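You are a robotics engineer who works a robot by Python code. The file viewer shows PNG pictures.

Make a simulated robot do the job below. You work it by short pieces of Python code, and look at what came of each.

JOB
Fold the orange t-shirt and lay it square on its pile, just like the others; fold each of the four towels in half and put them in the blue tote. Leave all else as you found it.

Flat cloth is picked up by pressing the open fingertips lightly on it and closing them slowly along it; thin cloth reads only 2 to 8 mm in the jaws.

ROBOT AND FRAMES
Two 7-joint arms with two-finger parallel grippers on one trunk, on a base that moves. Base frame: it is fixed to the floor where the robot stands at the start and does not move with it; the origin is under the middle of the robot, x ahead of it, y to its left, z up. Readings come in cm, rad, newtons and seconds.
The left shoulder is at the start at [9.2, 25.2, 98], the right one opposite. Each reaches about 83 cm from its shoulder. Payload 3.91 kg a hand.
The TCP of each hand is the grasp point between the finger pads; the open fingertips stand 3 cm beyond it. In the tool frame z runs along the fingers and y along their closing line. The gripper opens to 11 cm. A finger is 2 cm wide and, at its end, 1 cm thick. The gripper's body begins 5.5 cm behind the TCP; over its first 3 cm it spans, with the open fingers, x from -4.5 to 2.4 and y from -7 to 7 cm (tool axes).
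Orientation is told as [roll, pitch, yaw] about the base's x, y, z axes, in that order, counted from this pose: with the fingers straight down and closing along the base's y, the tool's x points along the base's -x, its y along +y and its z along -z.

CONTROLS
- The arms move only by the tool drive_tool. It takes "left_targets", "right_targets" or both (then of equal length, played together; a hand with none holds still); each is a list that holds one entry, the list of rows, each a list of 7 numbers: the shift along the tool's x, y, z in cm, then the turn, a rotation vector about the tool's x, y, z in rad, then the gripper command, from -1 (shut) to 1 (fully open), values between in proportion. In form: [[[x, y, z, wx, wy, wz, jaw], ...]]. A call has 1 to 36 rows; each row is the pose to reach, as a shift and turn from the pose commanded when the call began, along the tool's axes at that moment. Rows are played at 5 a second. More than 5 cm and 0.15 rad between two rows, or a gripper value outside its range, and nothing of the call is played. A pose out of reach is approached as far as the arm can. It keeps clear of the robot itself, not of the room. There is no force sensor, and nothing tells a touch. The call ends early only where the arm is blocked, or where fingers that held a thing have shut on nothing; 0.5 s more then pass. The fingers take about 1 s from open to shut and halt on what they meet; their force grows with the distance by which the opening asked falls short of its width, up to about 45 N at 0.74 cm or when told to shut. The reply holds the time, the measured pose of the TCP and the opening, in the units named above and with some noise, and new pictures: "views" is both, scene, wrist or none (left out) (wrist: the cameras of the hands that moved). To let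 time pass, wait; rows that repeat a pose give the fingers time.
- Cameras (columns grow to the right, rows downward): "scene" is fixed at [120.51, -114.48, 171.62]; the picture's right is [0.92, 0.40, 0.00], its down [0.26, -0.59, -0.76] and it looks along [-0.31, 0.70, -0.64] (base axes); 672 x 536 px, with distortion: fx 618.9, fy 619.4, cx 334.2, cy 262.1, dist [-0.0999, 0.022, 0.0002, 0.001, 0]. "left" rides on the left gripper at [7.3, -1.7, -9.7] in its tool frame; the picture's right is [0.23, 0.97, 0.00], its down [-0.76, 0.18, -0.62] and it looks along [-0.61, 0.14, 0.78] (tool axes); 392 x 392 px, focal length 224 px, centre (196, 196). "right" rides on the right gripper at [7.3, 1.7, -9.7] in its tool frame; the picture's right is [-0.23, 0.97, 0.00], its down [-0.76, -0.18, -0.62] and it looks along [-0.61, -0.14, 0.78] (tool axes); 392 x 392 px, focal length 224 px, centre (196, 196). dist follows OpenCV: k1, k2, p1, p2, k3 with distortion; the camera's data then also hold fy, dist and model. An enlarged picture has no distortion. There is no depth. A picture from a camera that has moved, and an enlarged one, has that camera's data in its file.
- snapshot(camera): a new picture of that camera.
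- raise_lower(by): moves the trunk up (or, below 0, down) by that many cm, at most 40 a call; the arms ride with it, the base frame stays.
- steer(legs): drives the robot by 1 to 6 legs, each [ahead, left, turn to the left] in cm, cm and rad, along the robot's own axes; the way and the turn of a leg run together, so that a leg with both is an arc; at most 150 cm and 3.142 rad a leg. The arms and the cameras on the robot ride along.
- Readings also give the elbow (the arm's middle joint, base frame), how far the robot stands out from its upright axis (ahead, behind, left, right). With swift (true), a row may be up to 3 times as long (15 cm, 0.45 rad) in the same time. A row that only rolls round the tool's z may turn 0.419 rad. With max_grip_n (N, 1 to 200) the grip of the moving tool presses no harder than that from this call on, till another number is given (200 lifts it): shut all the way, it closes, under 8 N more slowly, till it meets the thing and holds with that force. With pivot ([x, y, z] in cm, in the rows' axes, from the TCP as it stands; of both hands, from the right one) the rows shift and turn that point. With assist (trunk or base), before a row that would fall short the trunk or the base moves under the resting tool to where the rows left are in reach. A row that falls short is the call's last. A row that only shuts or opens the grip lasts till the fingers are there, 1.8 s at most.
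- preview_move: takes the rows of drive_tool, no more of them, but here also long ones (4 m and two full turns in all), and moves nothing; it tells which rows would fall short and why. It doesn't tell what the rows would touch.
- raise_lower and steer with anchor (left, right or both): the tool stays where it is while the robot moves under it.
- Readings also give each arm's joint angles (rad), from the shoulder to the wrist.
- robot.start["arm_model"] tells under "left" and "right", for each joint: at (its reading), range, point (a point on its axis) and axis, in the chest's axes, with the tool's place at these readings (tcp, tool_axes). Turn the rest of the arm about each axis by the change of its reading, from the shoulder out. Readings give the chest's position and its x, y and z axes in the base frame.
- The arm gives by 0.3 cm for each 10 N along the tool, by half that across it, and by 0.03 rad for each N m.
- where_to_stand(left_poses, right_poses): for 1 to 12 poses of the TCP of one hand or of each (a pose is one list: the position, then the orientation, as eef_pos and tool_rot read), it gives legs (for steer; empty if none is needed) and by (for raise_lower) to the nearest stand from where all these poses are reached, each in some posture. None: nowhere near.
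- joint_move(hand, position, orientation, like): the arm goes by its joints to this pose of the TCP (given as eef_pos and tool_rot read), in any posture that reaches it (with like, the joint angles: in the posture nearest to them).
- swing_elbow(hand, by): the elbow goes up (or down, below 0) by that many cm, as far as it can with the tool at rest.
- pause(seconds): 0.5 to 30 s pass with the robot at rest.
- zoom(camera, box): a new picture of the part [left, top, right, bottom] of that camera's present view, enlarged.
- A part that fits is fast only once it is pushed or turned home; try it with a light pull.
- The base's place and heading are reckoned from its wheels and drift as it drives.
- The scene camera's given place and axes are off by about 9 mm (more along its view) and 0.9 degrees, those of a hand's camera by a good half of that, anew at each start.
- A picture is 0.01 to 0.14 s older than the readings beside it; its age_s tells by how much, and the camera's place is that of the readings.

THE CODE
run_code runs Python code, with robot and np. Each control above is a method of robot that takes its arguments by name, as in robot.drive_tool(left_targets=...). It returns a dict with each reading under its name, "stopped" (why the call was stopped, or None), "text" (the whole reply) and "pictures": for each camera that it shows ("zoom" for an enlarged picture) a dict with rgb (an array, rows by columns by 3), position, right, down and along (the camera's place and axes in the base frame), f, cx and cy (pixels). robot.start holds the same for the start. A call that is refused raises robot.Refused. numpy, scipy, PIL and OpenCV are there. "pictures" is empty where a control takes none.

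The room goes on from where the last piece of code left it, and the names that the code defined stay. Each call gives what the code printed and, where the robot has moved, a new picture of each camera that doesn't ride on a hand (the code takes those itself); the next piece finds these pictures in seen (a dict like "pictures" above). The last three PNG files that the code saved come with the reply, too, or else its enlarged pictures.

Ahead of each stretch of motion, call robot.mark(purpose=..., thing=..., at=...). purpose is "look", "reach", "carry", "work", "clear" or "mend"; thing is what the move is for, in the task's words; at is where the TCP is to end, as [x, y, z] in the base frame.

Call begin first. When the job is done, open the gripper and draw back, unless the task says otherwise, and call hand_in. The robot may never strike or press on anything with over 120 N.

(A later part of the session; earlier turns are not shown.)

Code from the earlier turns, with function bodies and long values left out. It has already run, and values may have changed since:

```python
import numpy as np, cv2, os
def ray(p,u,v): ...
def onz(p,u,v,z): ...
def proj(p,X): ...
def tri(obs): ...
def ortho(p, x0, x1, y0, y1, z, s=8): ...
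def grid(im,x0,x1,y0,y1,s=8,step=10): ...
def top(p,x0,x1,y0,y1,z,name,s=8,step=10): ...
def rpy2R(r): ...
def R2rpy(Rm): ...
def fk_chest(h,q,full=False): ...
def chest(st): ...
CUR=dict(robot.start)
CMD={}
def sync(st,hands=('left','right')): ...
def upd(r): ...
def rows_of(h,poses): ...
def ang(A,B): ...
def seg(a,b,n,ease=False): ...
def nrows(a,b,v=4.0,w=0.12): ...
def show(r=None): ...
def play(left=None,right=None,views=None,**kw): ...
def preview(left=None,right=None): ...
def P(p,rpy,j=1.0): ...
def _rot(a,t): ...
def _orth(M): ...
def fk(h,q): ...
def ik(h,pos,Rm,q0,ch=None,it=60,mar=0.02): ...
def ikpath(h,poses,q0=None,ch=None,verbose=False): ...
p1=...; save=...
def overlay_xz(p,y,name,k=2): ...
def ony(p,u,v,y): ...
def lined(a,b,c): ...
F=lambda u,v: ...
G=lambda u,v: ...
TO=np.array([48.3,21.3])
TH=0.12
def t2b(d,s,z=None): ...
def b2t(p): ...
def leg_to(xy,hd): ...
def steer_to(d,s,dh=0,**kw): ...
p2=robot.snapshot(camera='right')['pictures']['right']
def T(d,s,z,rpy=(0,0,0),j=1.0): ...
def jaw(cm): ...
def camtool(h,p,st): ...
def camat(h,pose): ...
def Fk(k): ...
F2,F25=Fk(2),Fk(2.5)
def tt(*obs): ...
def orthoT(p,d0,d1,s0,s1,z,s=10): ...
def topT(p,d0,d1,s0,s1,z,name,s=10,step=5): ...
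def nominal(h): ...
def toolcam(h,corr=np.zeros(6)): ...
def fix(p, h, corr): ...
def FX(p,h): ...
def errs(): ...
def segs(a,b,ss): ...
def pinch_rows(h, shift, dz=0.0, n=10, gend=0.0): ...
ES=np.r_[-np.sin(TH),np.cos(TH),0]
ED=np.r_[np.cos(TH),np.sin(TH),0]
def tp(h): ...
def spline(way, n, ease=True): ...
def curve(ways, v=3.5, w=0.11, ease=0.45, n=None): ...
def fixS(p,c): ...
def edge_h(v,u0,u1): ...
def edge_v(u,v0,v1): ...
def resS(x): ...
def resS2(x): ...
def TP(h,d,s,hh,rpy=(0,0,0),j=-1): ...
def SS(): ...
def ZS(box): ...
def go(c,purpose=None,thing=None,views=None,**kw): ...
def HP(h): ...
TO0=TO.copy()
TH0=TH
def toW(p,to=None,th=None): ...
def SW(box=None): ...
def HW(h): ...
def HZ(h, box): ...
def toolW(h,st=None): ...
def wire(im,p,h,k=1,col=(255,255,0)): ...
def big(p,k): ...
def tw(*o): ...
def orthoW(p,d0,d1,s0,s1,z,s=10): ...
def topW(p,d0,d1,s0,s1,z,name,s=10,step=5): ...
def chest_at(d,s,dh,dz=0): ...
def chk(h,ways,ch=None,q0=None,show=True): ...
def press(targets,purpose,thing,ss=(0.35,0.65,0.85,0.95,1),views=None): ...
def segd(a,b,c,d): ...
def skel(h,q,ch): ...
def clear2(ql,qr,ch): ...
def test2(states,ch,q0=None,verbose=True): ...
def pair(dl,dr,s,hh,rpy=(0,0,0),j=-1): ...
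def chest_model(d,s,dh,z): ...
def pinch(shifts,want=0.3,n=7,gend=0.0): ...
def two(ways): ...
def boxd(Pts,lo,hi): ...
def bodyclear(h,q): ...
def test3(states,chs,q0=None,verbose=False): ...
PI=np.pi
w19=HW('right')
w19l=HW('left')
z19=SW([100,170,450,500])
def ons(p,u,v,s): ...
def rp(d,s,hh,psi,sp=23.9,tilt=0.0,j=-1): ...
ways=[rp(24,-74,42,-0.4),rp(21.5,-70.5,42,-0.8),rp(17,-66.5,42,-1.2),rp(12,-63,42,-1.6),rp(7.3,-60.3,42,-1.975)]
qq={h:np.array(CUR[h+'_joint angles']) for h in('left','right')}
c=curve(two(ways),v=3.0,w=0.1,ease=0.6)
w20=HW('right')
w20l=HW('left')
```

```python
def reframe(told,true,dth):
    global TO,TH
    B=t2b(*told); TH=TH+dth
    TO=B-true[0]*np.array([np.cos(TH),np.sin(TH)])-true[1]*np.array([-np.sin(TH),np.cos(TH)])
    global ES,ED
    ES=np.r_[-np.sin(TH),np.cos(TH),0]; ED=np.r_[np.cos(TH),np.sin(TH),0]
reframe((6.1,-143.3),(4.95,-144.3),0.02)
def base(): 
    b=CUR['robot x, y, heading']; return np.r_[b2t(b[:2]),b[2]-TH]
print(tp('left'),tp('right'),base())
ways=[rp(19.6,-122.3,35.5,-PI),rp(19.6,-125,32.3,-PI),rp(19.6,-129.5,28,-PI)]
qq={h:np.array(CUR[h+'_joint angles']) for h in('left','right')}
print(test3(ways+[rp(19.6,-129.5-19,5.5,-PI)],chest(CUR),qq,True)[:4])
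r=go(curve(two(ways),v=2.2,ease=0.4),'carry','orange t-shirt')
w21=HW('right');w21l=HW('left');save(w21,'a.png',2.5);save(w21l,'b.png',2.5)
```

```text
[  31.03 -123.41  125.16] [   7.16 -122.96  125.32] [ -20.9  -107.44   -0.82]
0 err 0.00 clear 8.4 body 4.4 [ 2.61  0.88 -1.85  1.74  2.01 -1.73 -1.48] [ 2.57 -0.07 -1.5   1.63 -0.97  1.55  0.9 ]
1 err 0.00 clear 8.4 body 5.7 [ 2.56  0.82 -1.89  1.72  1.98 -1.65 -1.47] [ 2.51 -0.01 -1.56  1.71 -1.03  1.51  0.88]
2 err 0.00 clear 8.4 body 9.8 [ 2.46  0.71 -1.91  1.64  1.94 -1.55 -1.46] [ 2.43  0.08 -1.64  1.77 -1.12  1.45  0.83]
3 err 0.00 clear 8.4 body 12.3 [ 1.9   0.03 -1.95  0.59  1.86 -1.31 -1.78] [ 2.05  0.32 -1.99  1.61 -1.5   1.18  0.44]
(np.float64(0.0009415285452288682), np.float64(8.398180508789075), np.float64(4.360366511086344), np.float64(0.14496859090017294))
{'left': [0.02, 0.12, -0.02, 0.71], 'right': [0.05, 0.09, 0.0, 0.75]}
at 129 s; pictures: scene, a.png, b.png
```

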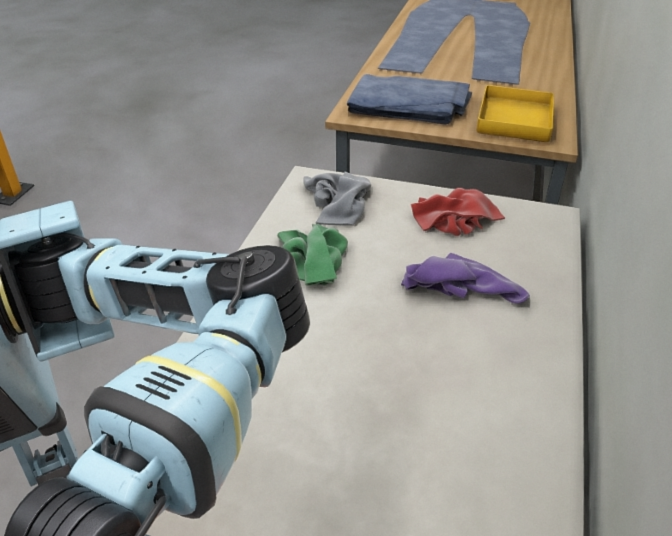

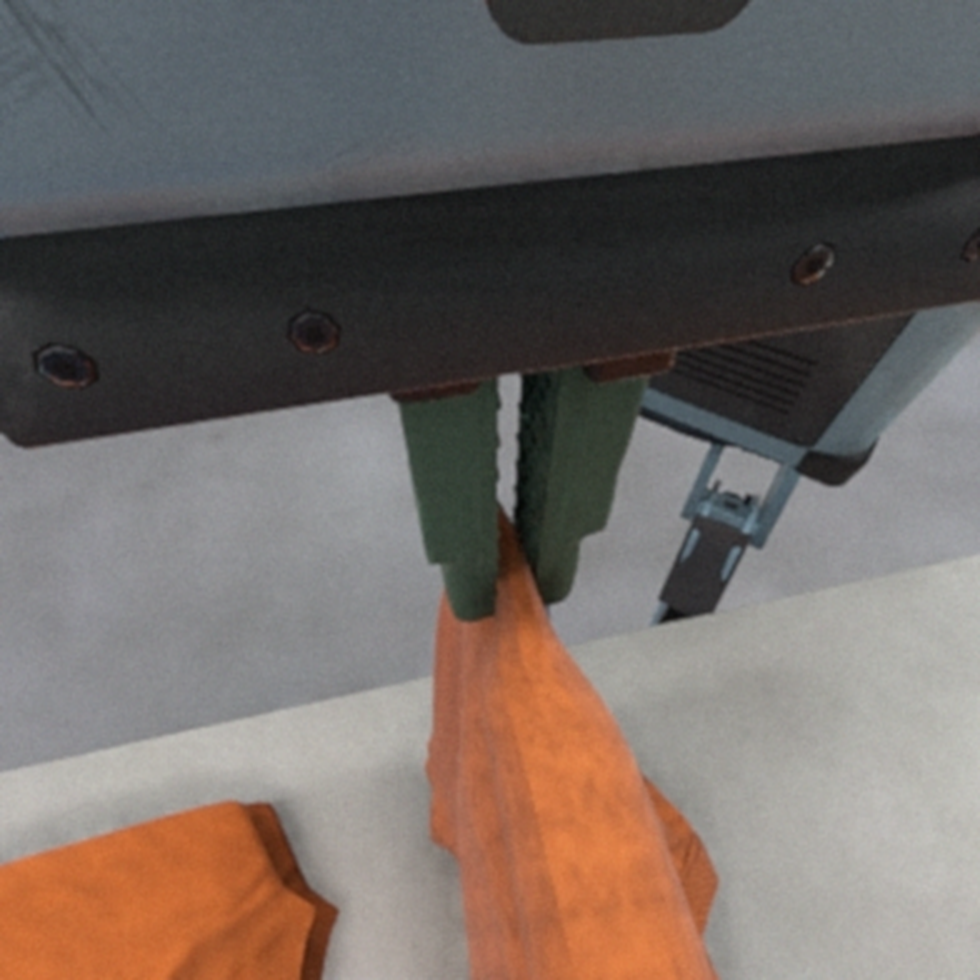

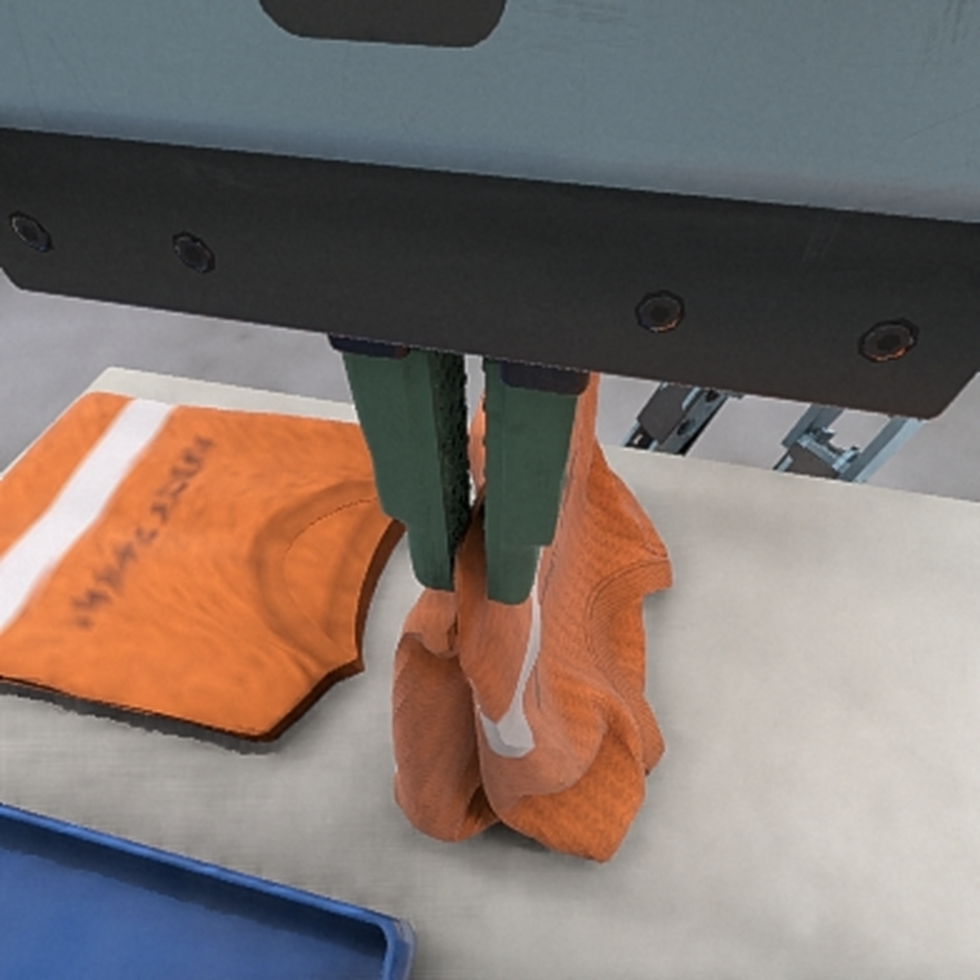

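```python
b=base()
robot.mark(purpose='carry',thing='orange t-shirt',at=list(map(float,t2b(7.6,-151.5,111.4))))
r=steer_to(b[0],b[1]-22,b[2]); print(tp('left'),tp('right'),errs())
w22=HW('right');w22l=HW('left');save(w22,'a.png',2.5);save(w22l,'b.png',2.5); topW(w22l,-5,55,-185,-115,83,'c.png',s=14)
```

```text
base in table frame [ -20.5  -129.23] -0.8200000000000001
[  31.74 -151.45  111.12] [   7.87 -151.43  111.4 ] {'left': [0.0, 0.0, 0.0, 0.71], 'right': [0.0, 0.0, 0.0, 0.75]}
at 131 s; pictures: scene, a.png, b.png, c.png
```

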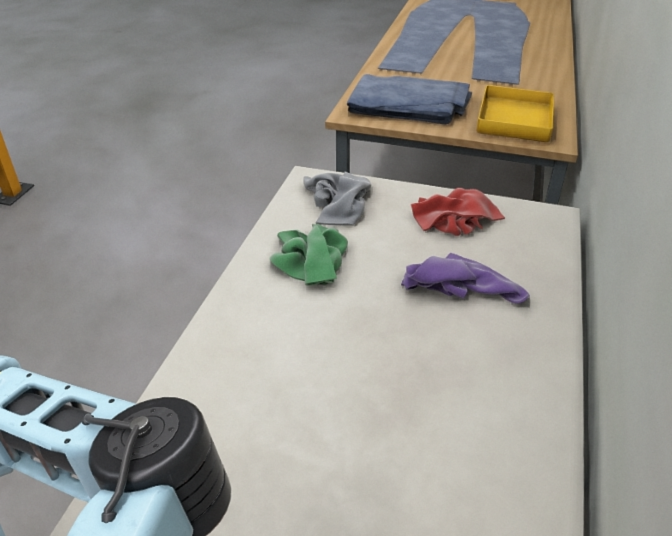

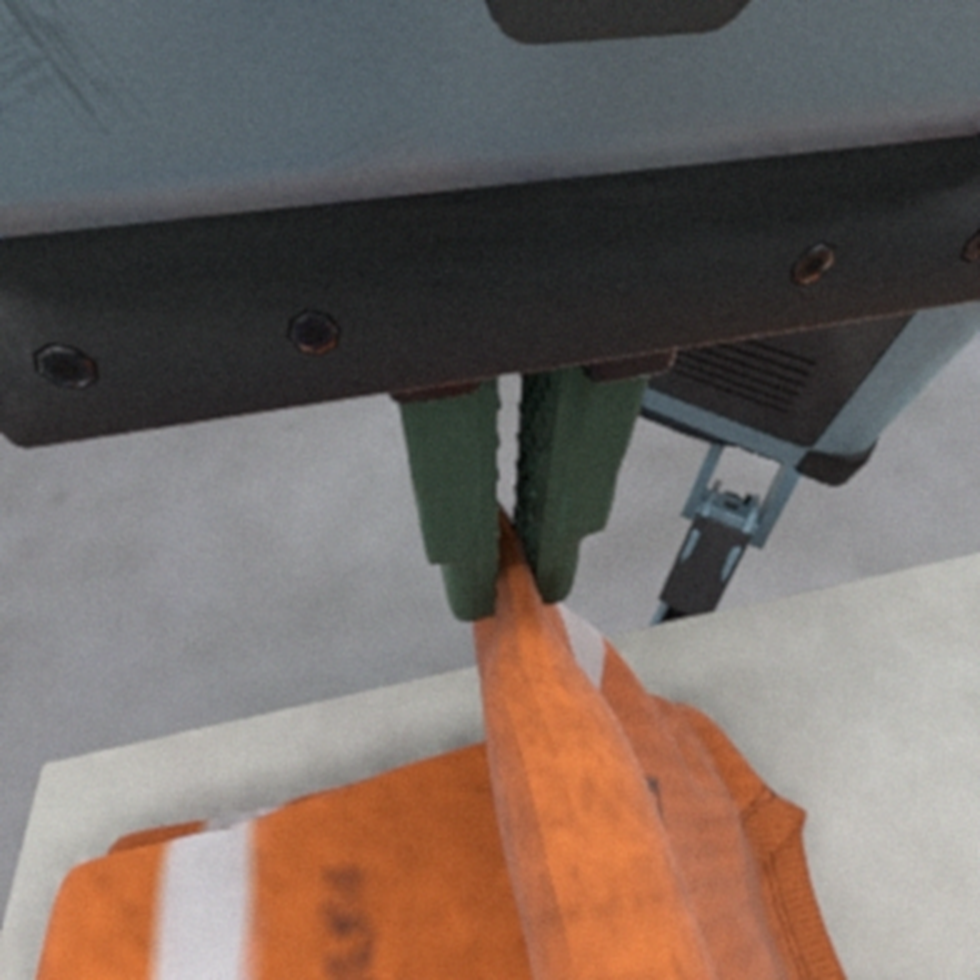

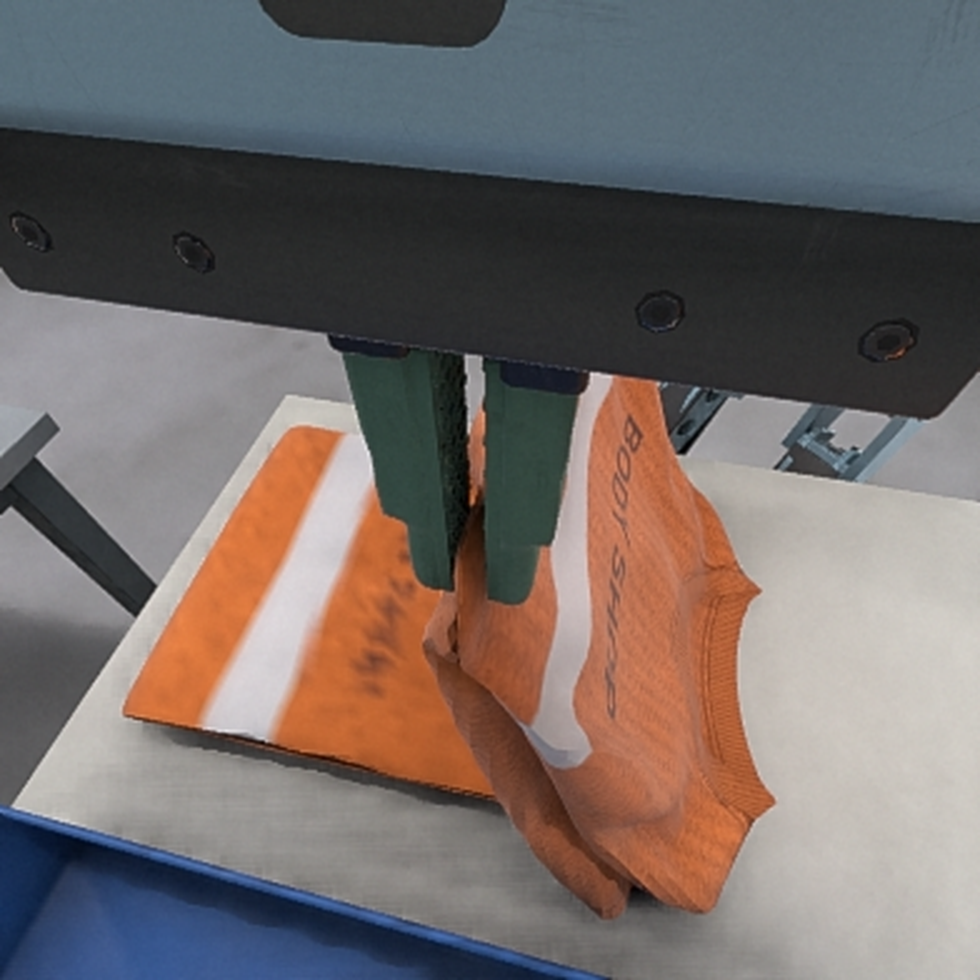

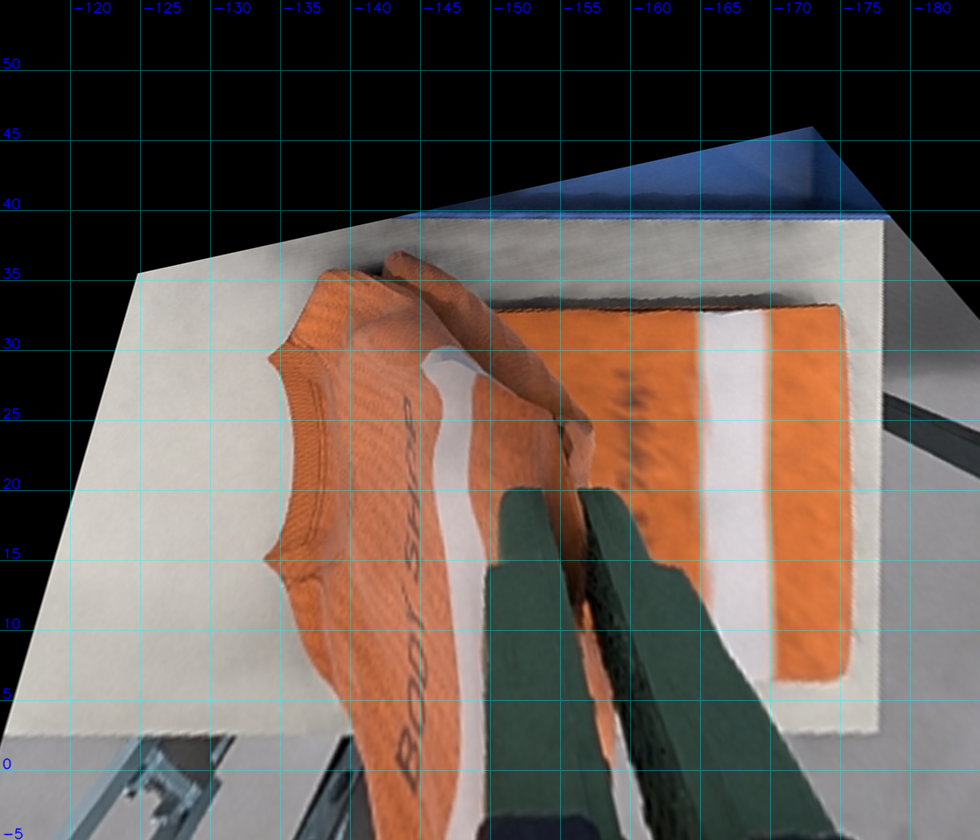

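```python
print('near tip',tw((w22l,*F25(762,591)),(w22,*F25(805,812))))
print('far tip',onz(w22l,*F25(775,802),81),'far corner',onz(w22l,*F25(705,912),81.5),'hem corner',onz(w22l,*F25(612,917),83),'near corner',onz(w22,*F25(690,706),82),onz(w22l,*F25(715,510),82))
print('pile',tw((w22l,*F25(291,428)),(w22,*F25(70,872))),onz(w22l,*F25(124,712),84),onz(w22,*F25(470,746),83.3),onz(w22,*F25(115,845),81.5),'table',onz(w22,*F25(45,765),80),onz(w22l,*F25(285,395),80),onz(w22,*F25(979,556),80))
```

```text
near tip (array([  13.02, -132.43,   79.87]), array([0.07, 0.07]))
far tip [  28.87 -133.38   81.  ] far corner [  35.48 -137.9    81.5 ] hem corner [  36.88 -143.19   83.  ] near corner [   5.7  -137.42   82.  ] [   7.26 -136.69   82.  ]
pile (array([   6.18, -175.96,   82.23]), array([0.06, 0.06])) [  33.17 -174.24   84.  ] [   5.1  -152.47   83.3 ] [   5.2  -174.15   81.5 ] table [  -1.1  -180.34   80.  ] [  -0.11 -180.14   80.  ] [  -0.63 -107.12   80.  ]
at 131 s; pictures: none, as the robot has not moved
```

```python
ps_=-PI+0.05
ways=[rp(19.3,-158.5,24.8,ps_),rp(19.3,-165,17.5,ps_,tilt=0.03),rp(19.3,-169.7,10.8,ps_,tilt=0.08),rp(19.3,-172,7.2,ps_,tilt=0.12)]
qq={h:np.array(CUR[h+'_joint angles']) for h in('left','right')}
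print(test3(ways,chest(CUR),qq,True)[:4])
r=go(curve(two(ways),v=2.0,ease=0.6),'carry','orange t-shirt')
w23=HW('right');w23l=HW('left');save(w23,'a.png',2.5);save(w23l,'b.png',2.5); topW(w23l,-5,55,-185,-115,85.5,'c.png',s=14)
```

```text
0 err 0.00 clear 8.4 body 13.1 [ 2.23  0.56 -1.71  1.44  1.8  -1.6  -1.4 ] [ 2.44  0.22 -1.81  1.79 -1.14  1.36  0.6 ]
1 err 0.00 clear 8.4 body 13.7 [ 2.09  0.38 -1.75  1.21  1.73 -1.47 -1.46] [ 2.32  0.29 -1.94  1.77 -1.3   1.28  0.5 ]
2 err 0.00 clear 8.4 body 15.5 [ 1.96  0.24 -1.76  0.97  1.68 -1.33 -1.54] [ 2.22  0.31 -2.04  1.7  -1.44  1.19  0.45]
3 err 0.00 clear 8.4 body 17.3 [ 1.89  0.16 -1.76  0.83  1.66 -1.25 -1.6 ] [ 2.15  0.31 -2.07  1.66 -1.54  1.17  0.45]
(np.float64(6.924822135689206e-05), np.float64(8.398882988420546), np.float64(13.105751688168784), np.float64(0.3790504897435129))
{'left': [-0.06, 0.09, 0.04, 0.71], 'right': [0.04, 0.11, 0.01, 0.75]}
at 135 s; pictures: scene, a.png, b.png, c.png
```

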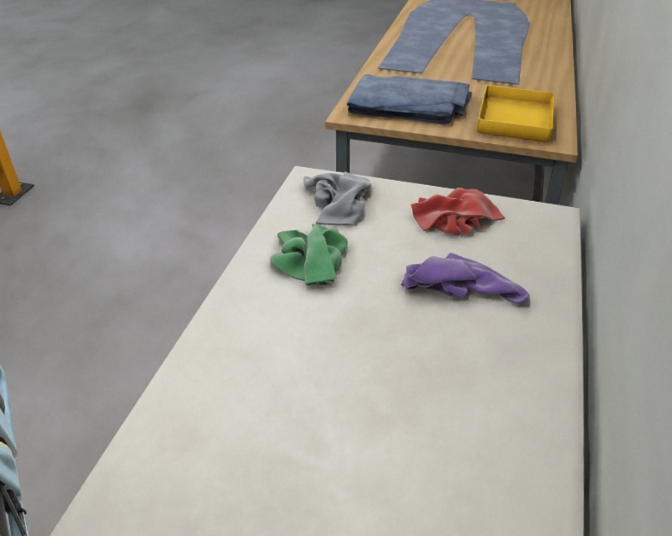

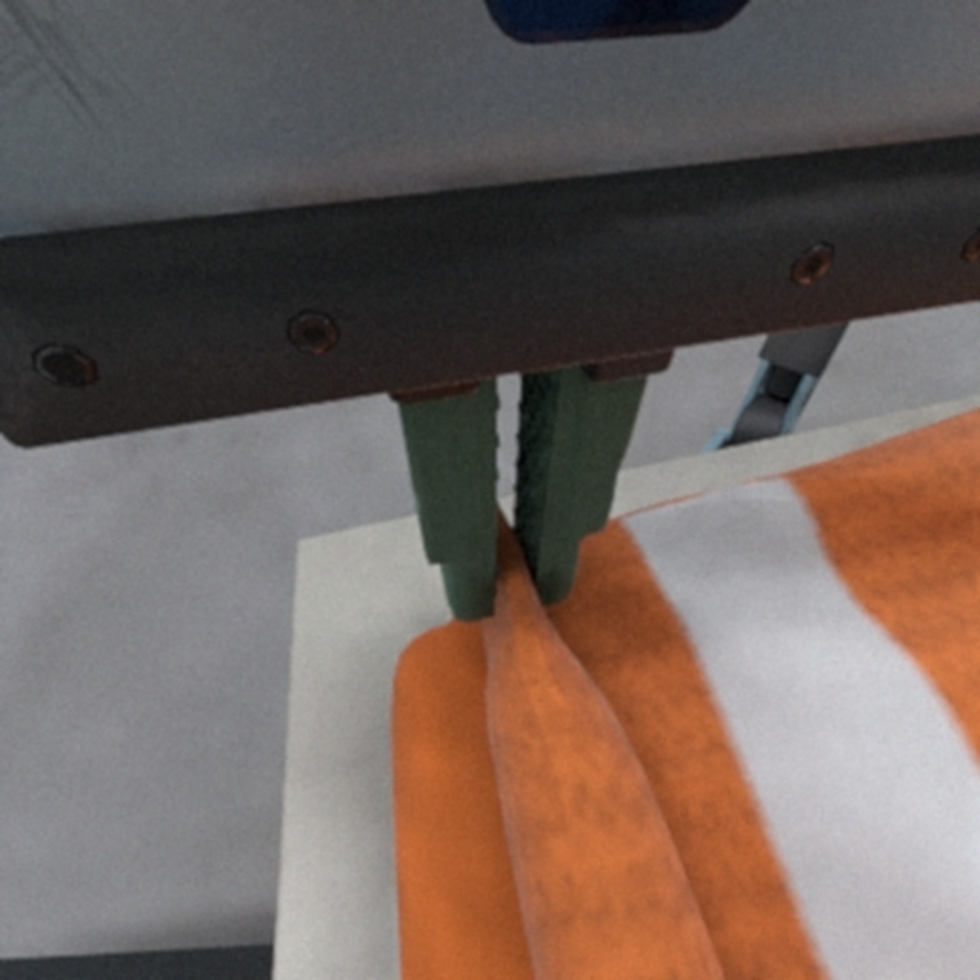

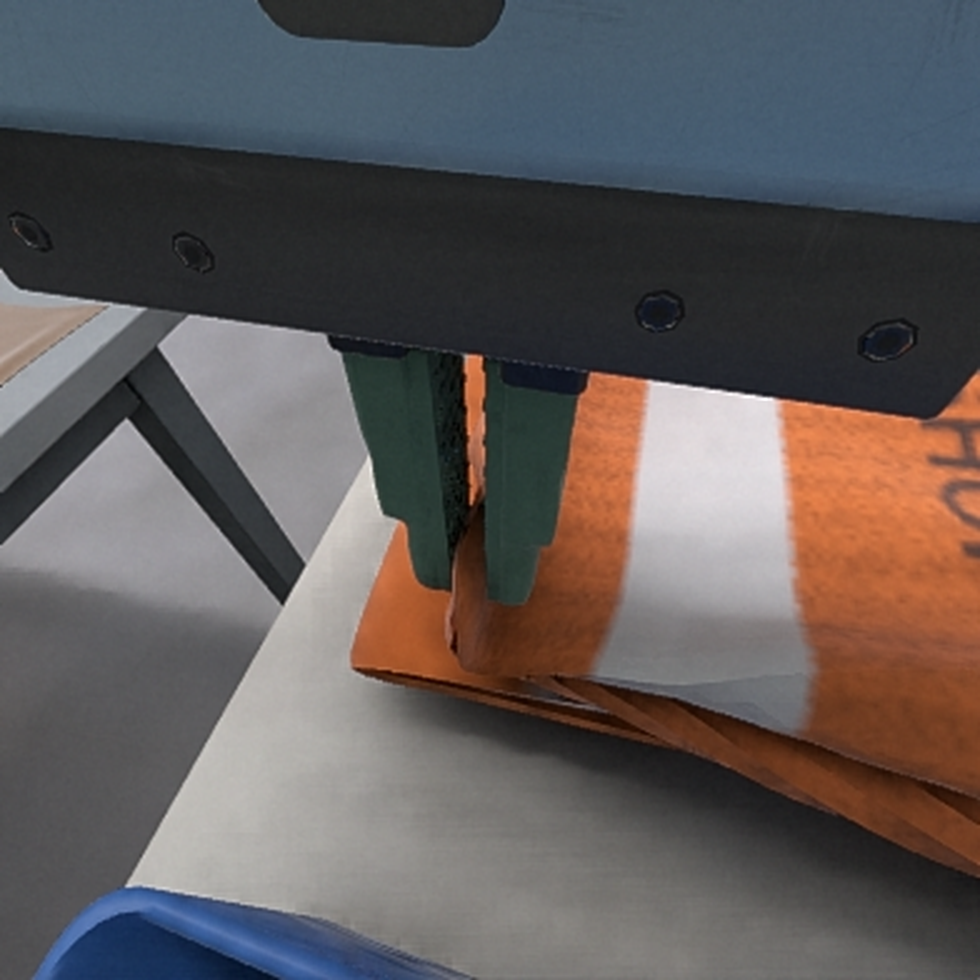

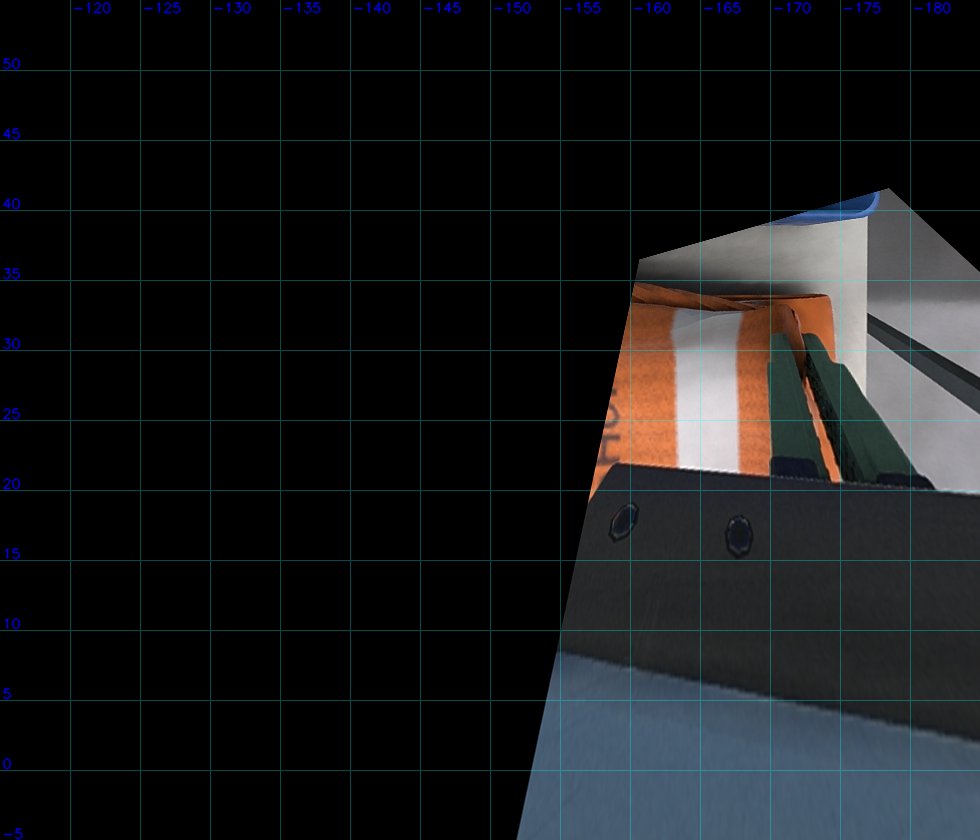

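```python
ways=[rp(19.3,-172.8,6.4,ps_,tilt=0.12),rp(19.3,-173.2,6.4,ps_,tilt=0.12,j=jaw(2.4)),rp(19.3,-175,8,ps_,tilt=0.2,j=jaw(4)),rp(19.3,-173,14,ps_,tilt=0.15,j=jaw(6))]
wl=[w[0] for w in ways]+[TP('left',29,-158,30,(0,0,-PI),jaw(11))]
wr=[w[1] for w in ways]+[TP('right',7,-160,30,(0,0,-PI+0.5),jaw(11))]
r=go(curve({'left':wl,'right':wr},v=3.2,ease=0.4),'clear','orange t-shirt')
w24=HW('right');w24l=HW('left');save(w24,'a.png',2.5);save(w24l,'b.png',2.5); topW(w24l,-5,55,-185,-115,85.5,'c.png',s=14)
```

```text
{'left': [-0.04, 0.11, 0.01, 11.02], 'right': [-0.04, 0.15, 0.01, 10.98]}
at 138 s; pictures: scene, a.png, b.png, c.png
```

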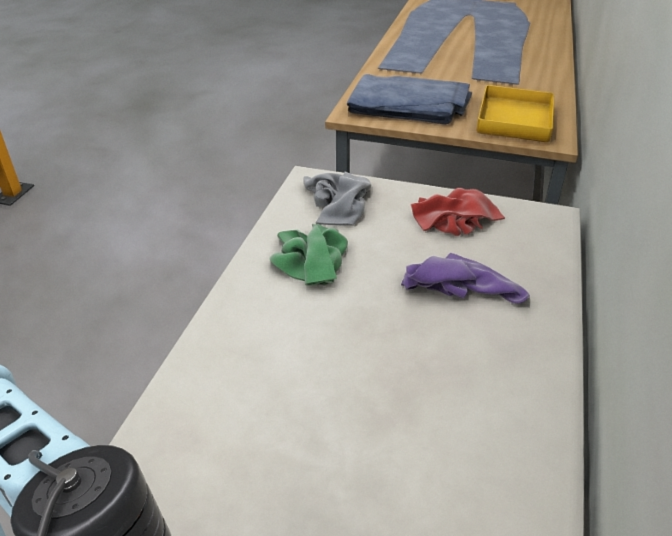

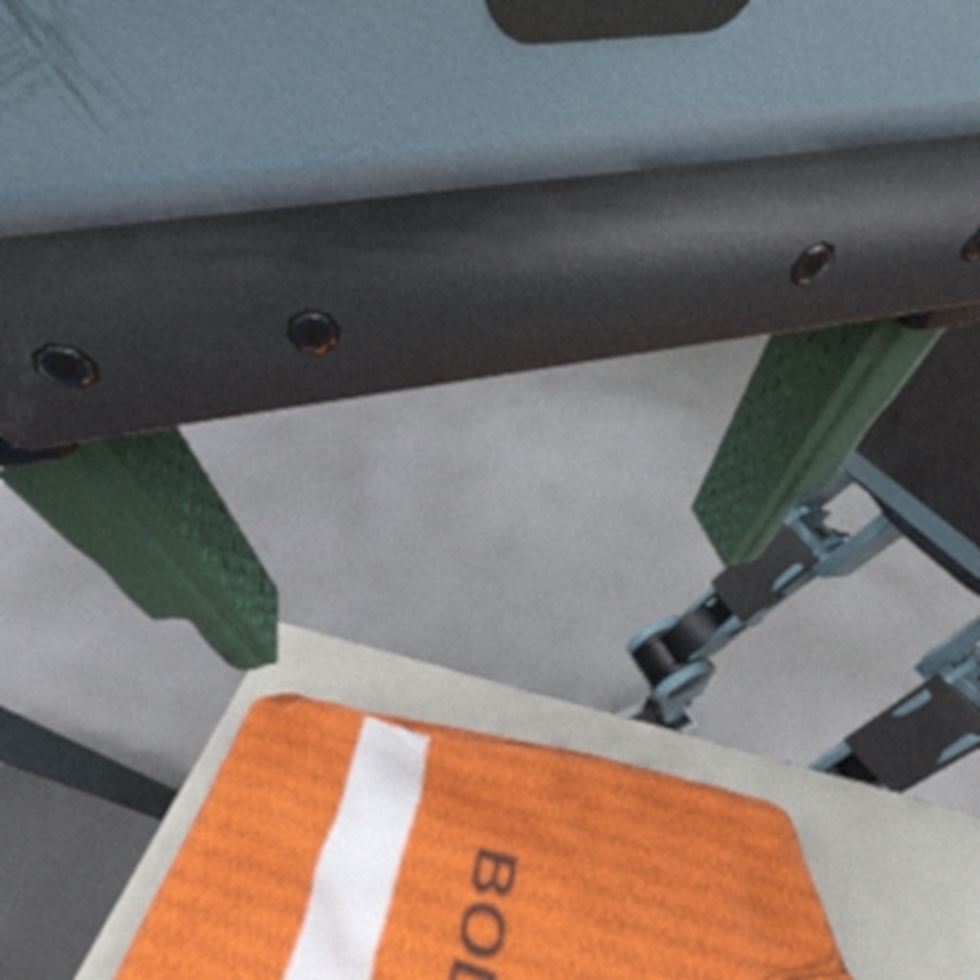

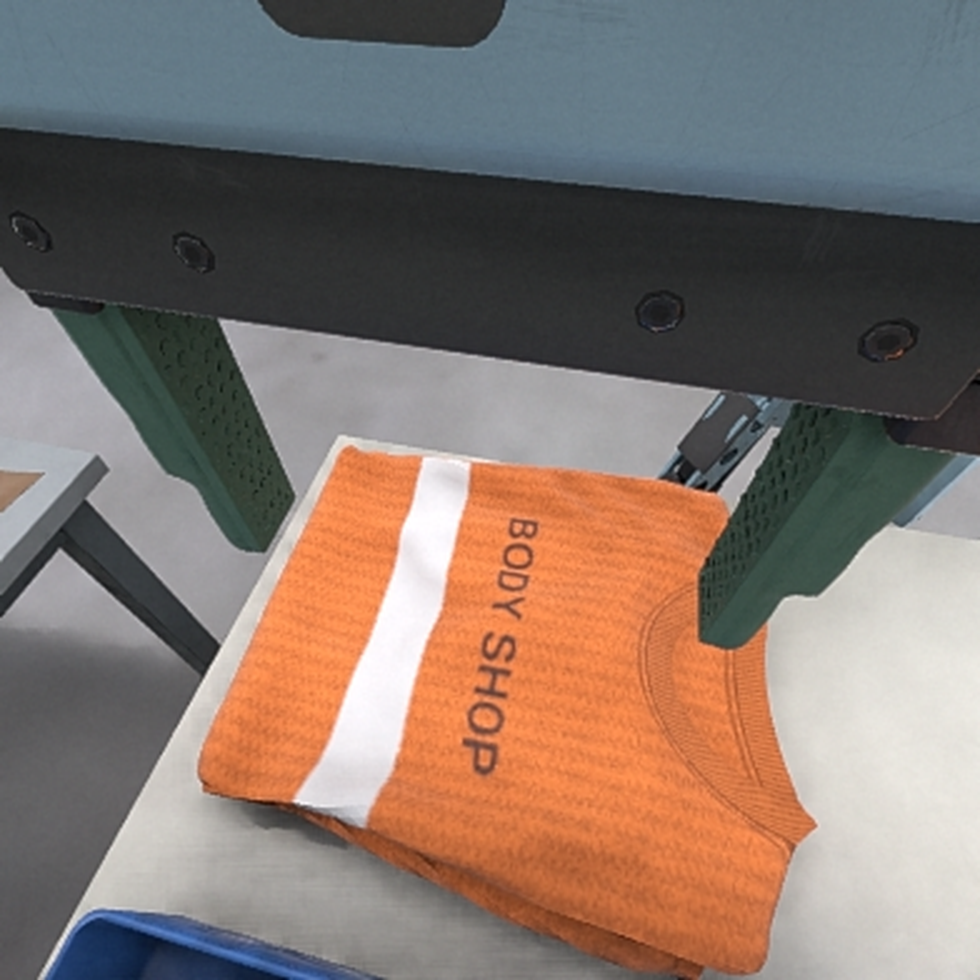

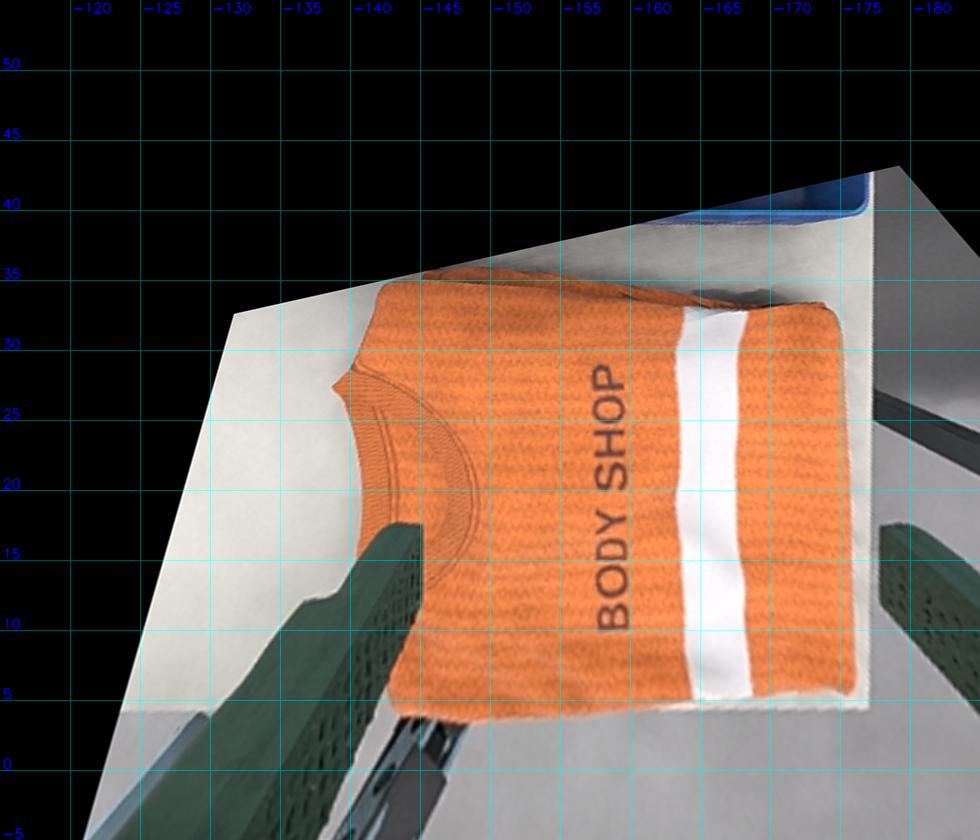

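```python
print('B',tw((w24l,*F25(512,518)),(w24,*F25(480,851))),tw((w24l,*F25(537,521)),(w24,*F25(516,857))))
print('stripe',tw((w24l,*F25(422,457)),(w24,*F25(366,716))),tw((w24l,*F25(470,464)),(w24,*F25(430,737))))
print('corners',tw((w24l,*F25(346,447)),(w24,*F25(268,697))),tw((w24l,*F25(722,498)),(w24,*F25(787,812))))
topW(w24,-5,55,-185,-115,85.5,'a.png',s=14)
save(HZ('left',[60,160,392,392]),'b.png',2.8)
```

```text
B (array([  10.27, -159.86,   85.84]), array([0.03, 0.03])) (array([   9.99, -157.86,   85.65]), array([0.02, 0.02]))
stripe (array([   5.07, -169.03,   85.24]), array([0.05, 0.05])) (array([   5.28, -164.56,   85.65]), array([0.02, 0.02]))
corners (array([   5.74, -175.72,   85.62]), array([0.08, 0.08])) (array([   3.42, -142.86,   84.6 ]), array([0.05, 0.05]))
at 138 s; pictures: a.png, b.png
```

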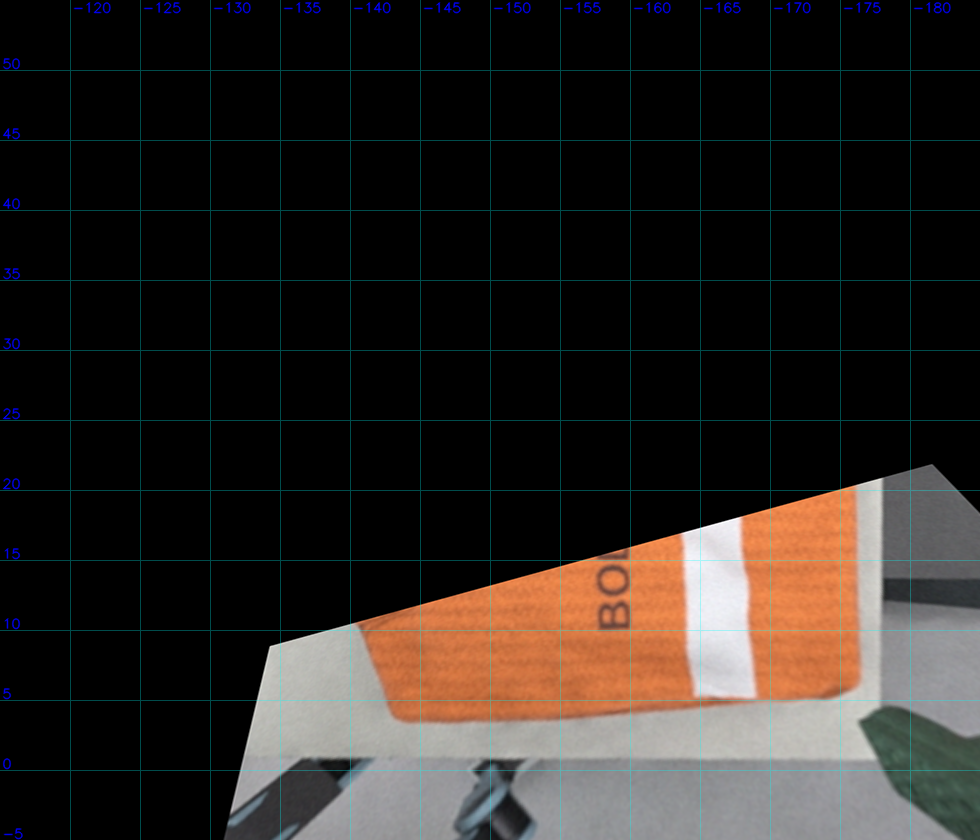

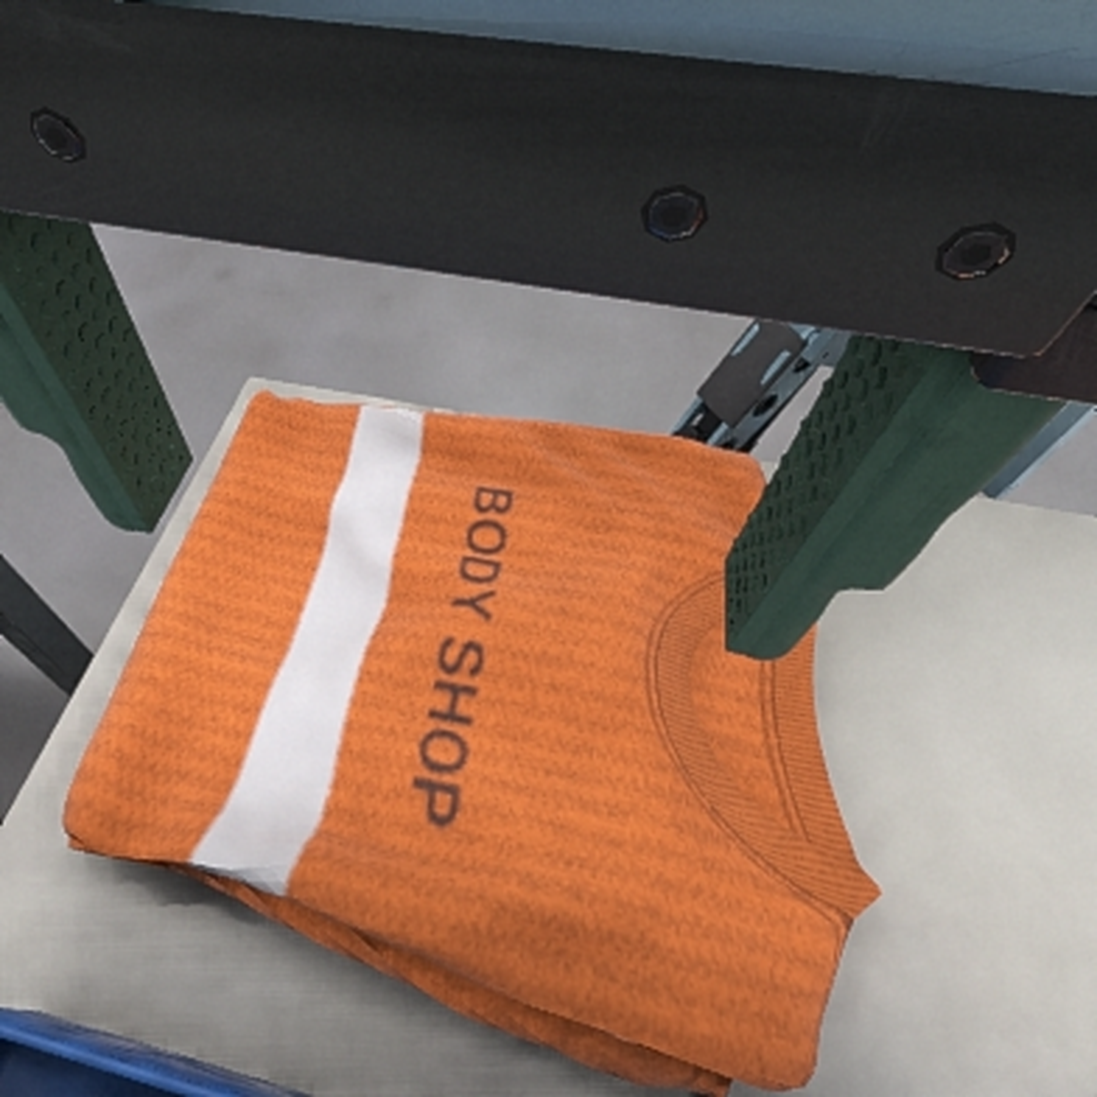

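```python
zg=SW([262,212,358,296]); zp=SW([395,235,535,325]); zr=SW([405,172,513,250]); zy=SW([295,160,381,232])
save(zg,'a.png',2,False);save(zp,'b.png',2,False);save(zy,'c.png',2,False)
print('tote far-left top corner', onz(w19,*F2(676,358),88.5),onz(w19,*F2(706,318),88.5), 'near-left top',onz(w20l,*F25(350,915),88.5),'near-right',onz(w24l,*F25(90,915),88.5))
a=toW(FX(p2,'right'),TO0,TH0); b=toW(FX(p1,'right'),TO0,TH0)
print('far right top',onz(a,*F2(140,506),88.5),onz(a,*F2(287,525),88.5),'bottom',onz(a,*F2(294,594),80.1),onz(a,*F2(150,556),80.4))
```

```text
tote far-left top corner [  63.04 -123.02   88.5 ] [  69.46 -132.65   88.5 ] near-left top [  40.09 -128.87   88.5 ] near-right [  39.61 -174.86   88.5 ]
far right top [  72.99 -176.31   88.5 ] [  41.53 -176.43   88.5 ] bottom [  41.19 -175.     80.1 ] [  72.28 -175.52   80.4 ]
at 138 s; pictures: a.png, b.png, c.png
```

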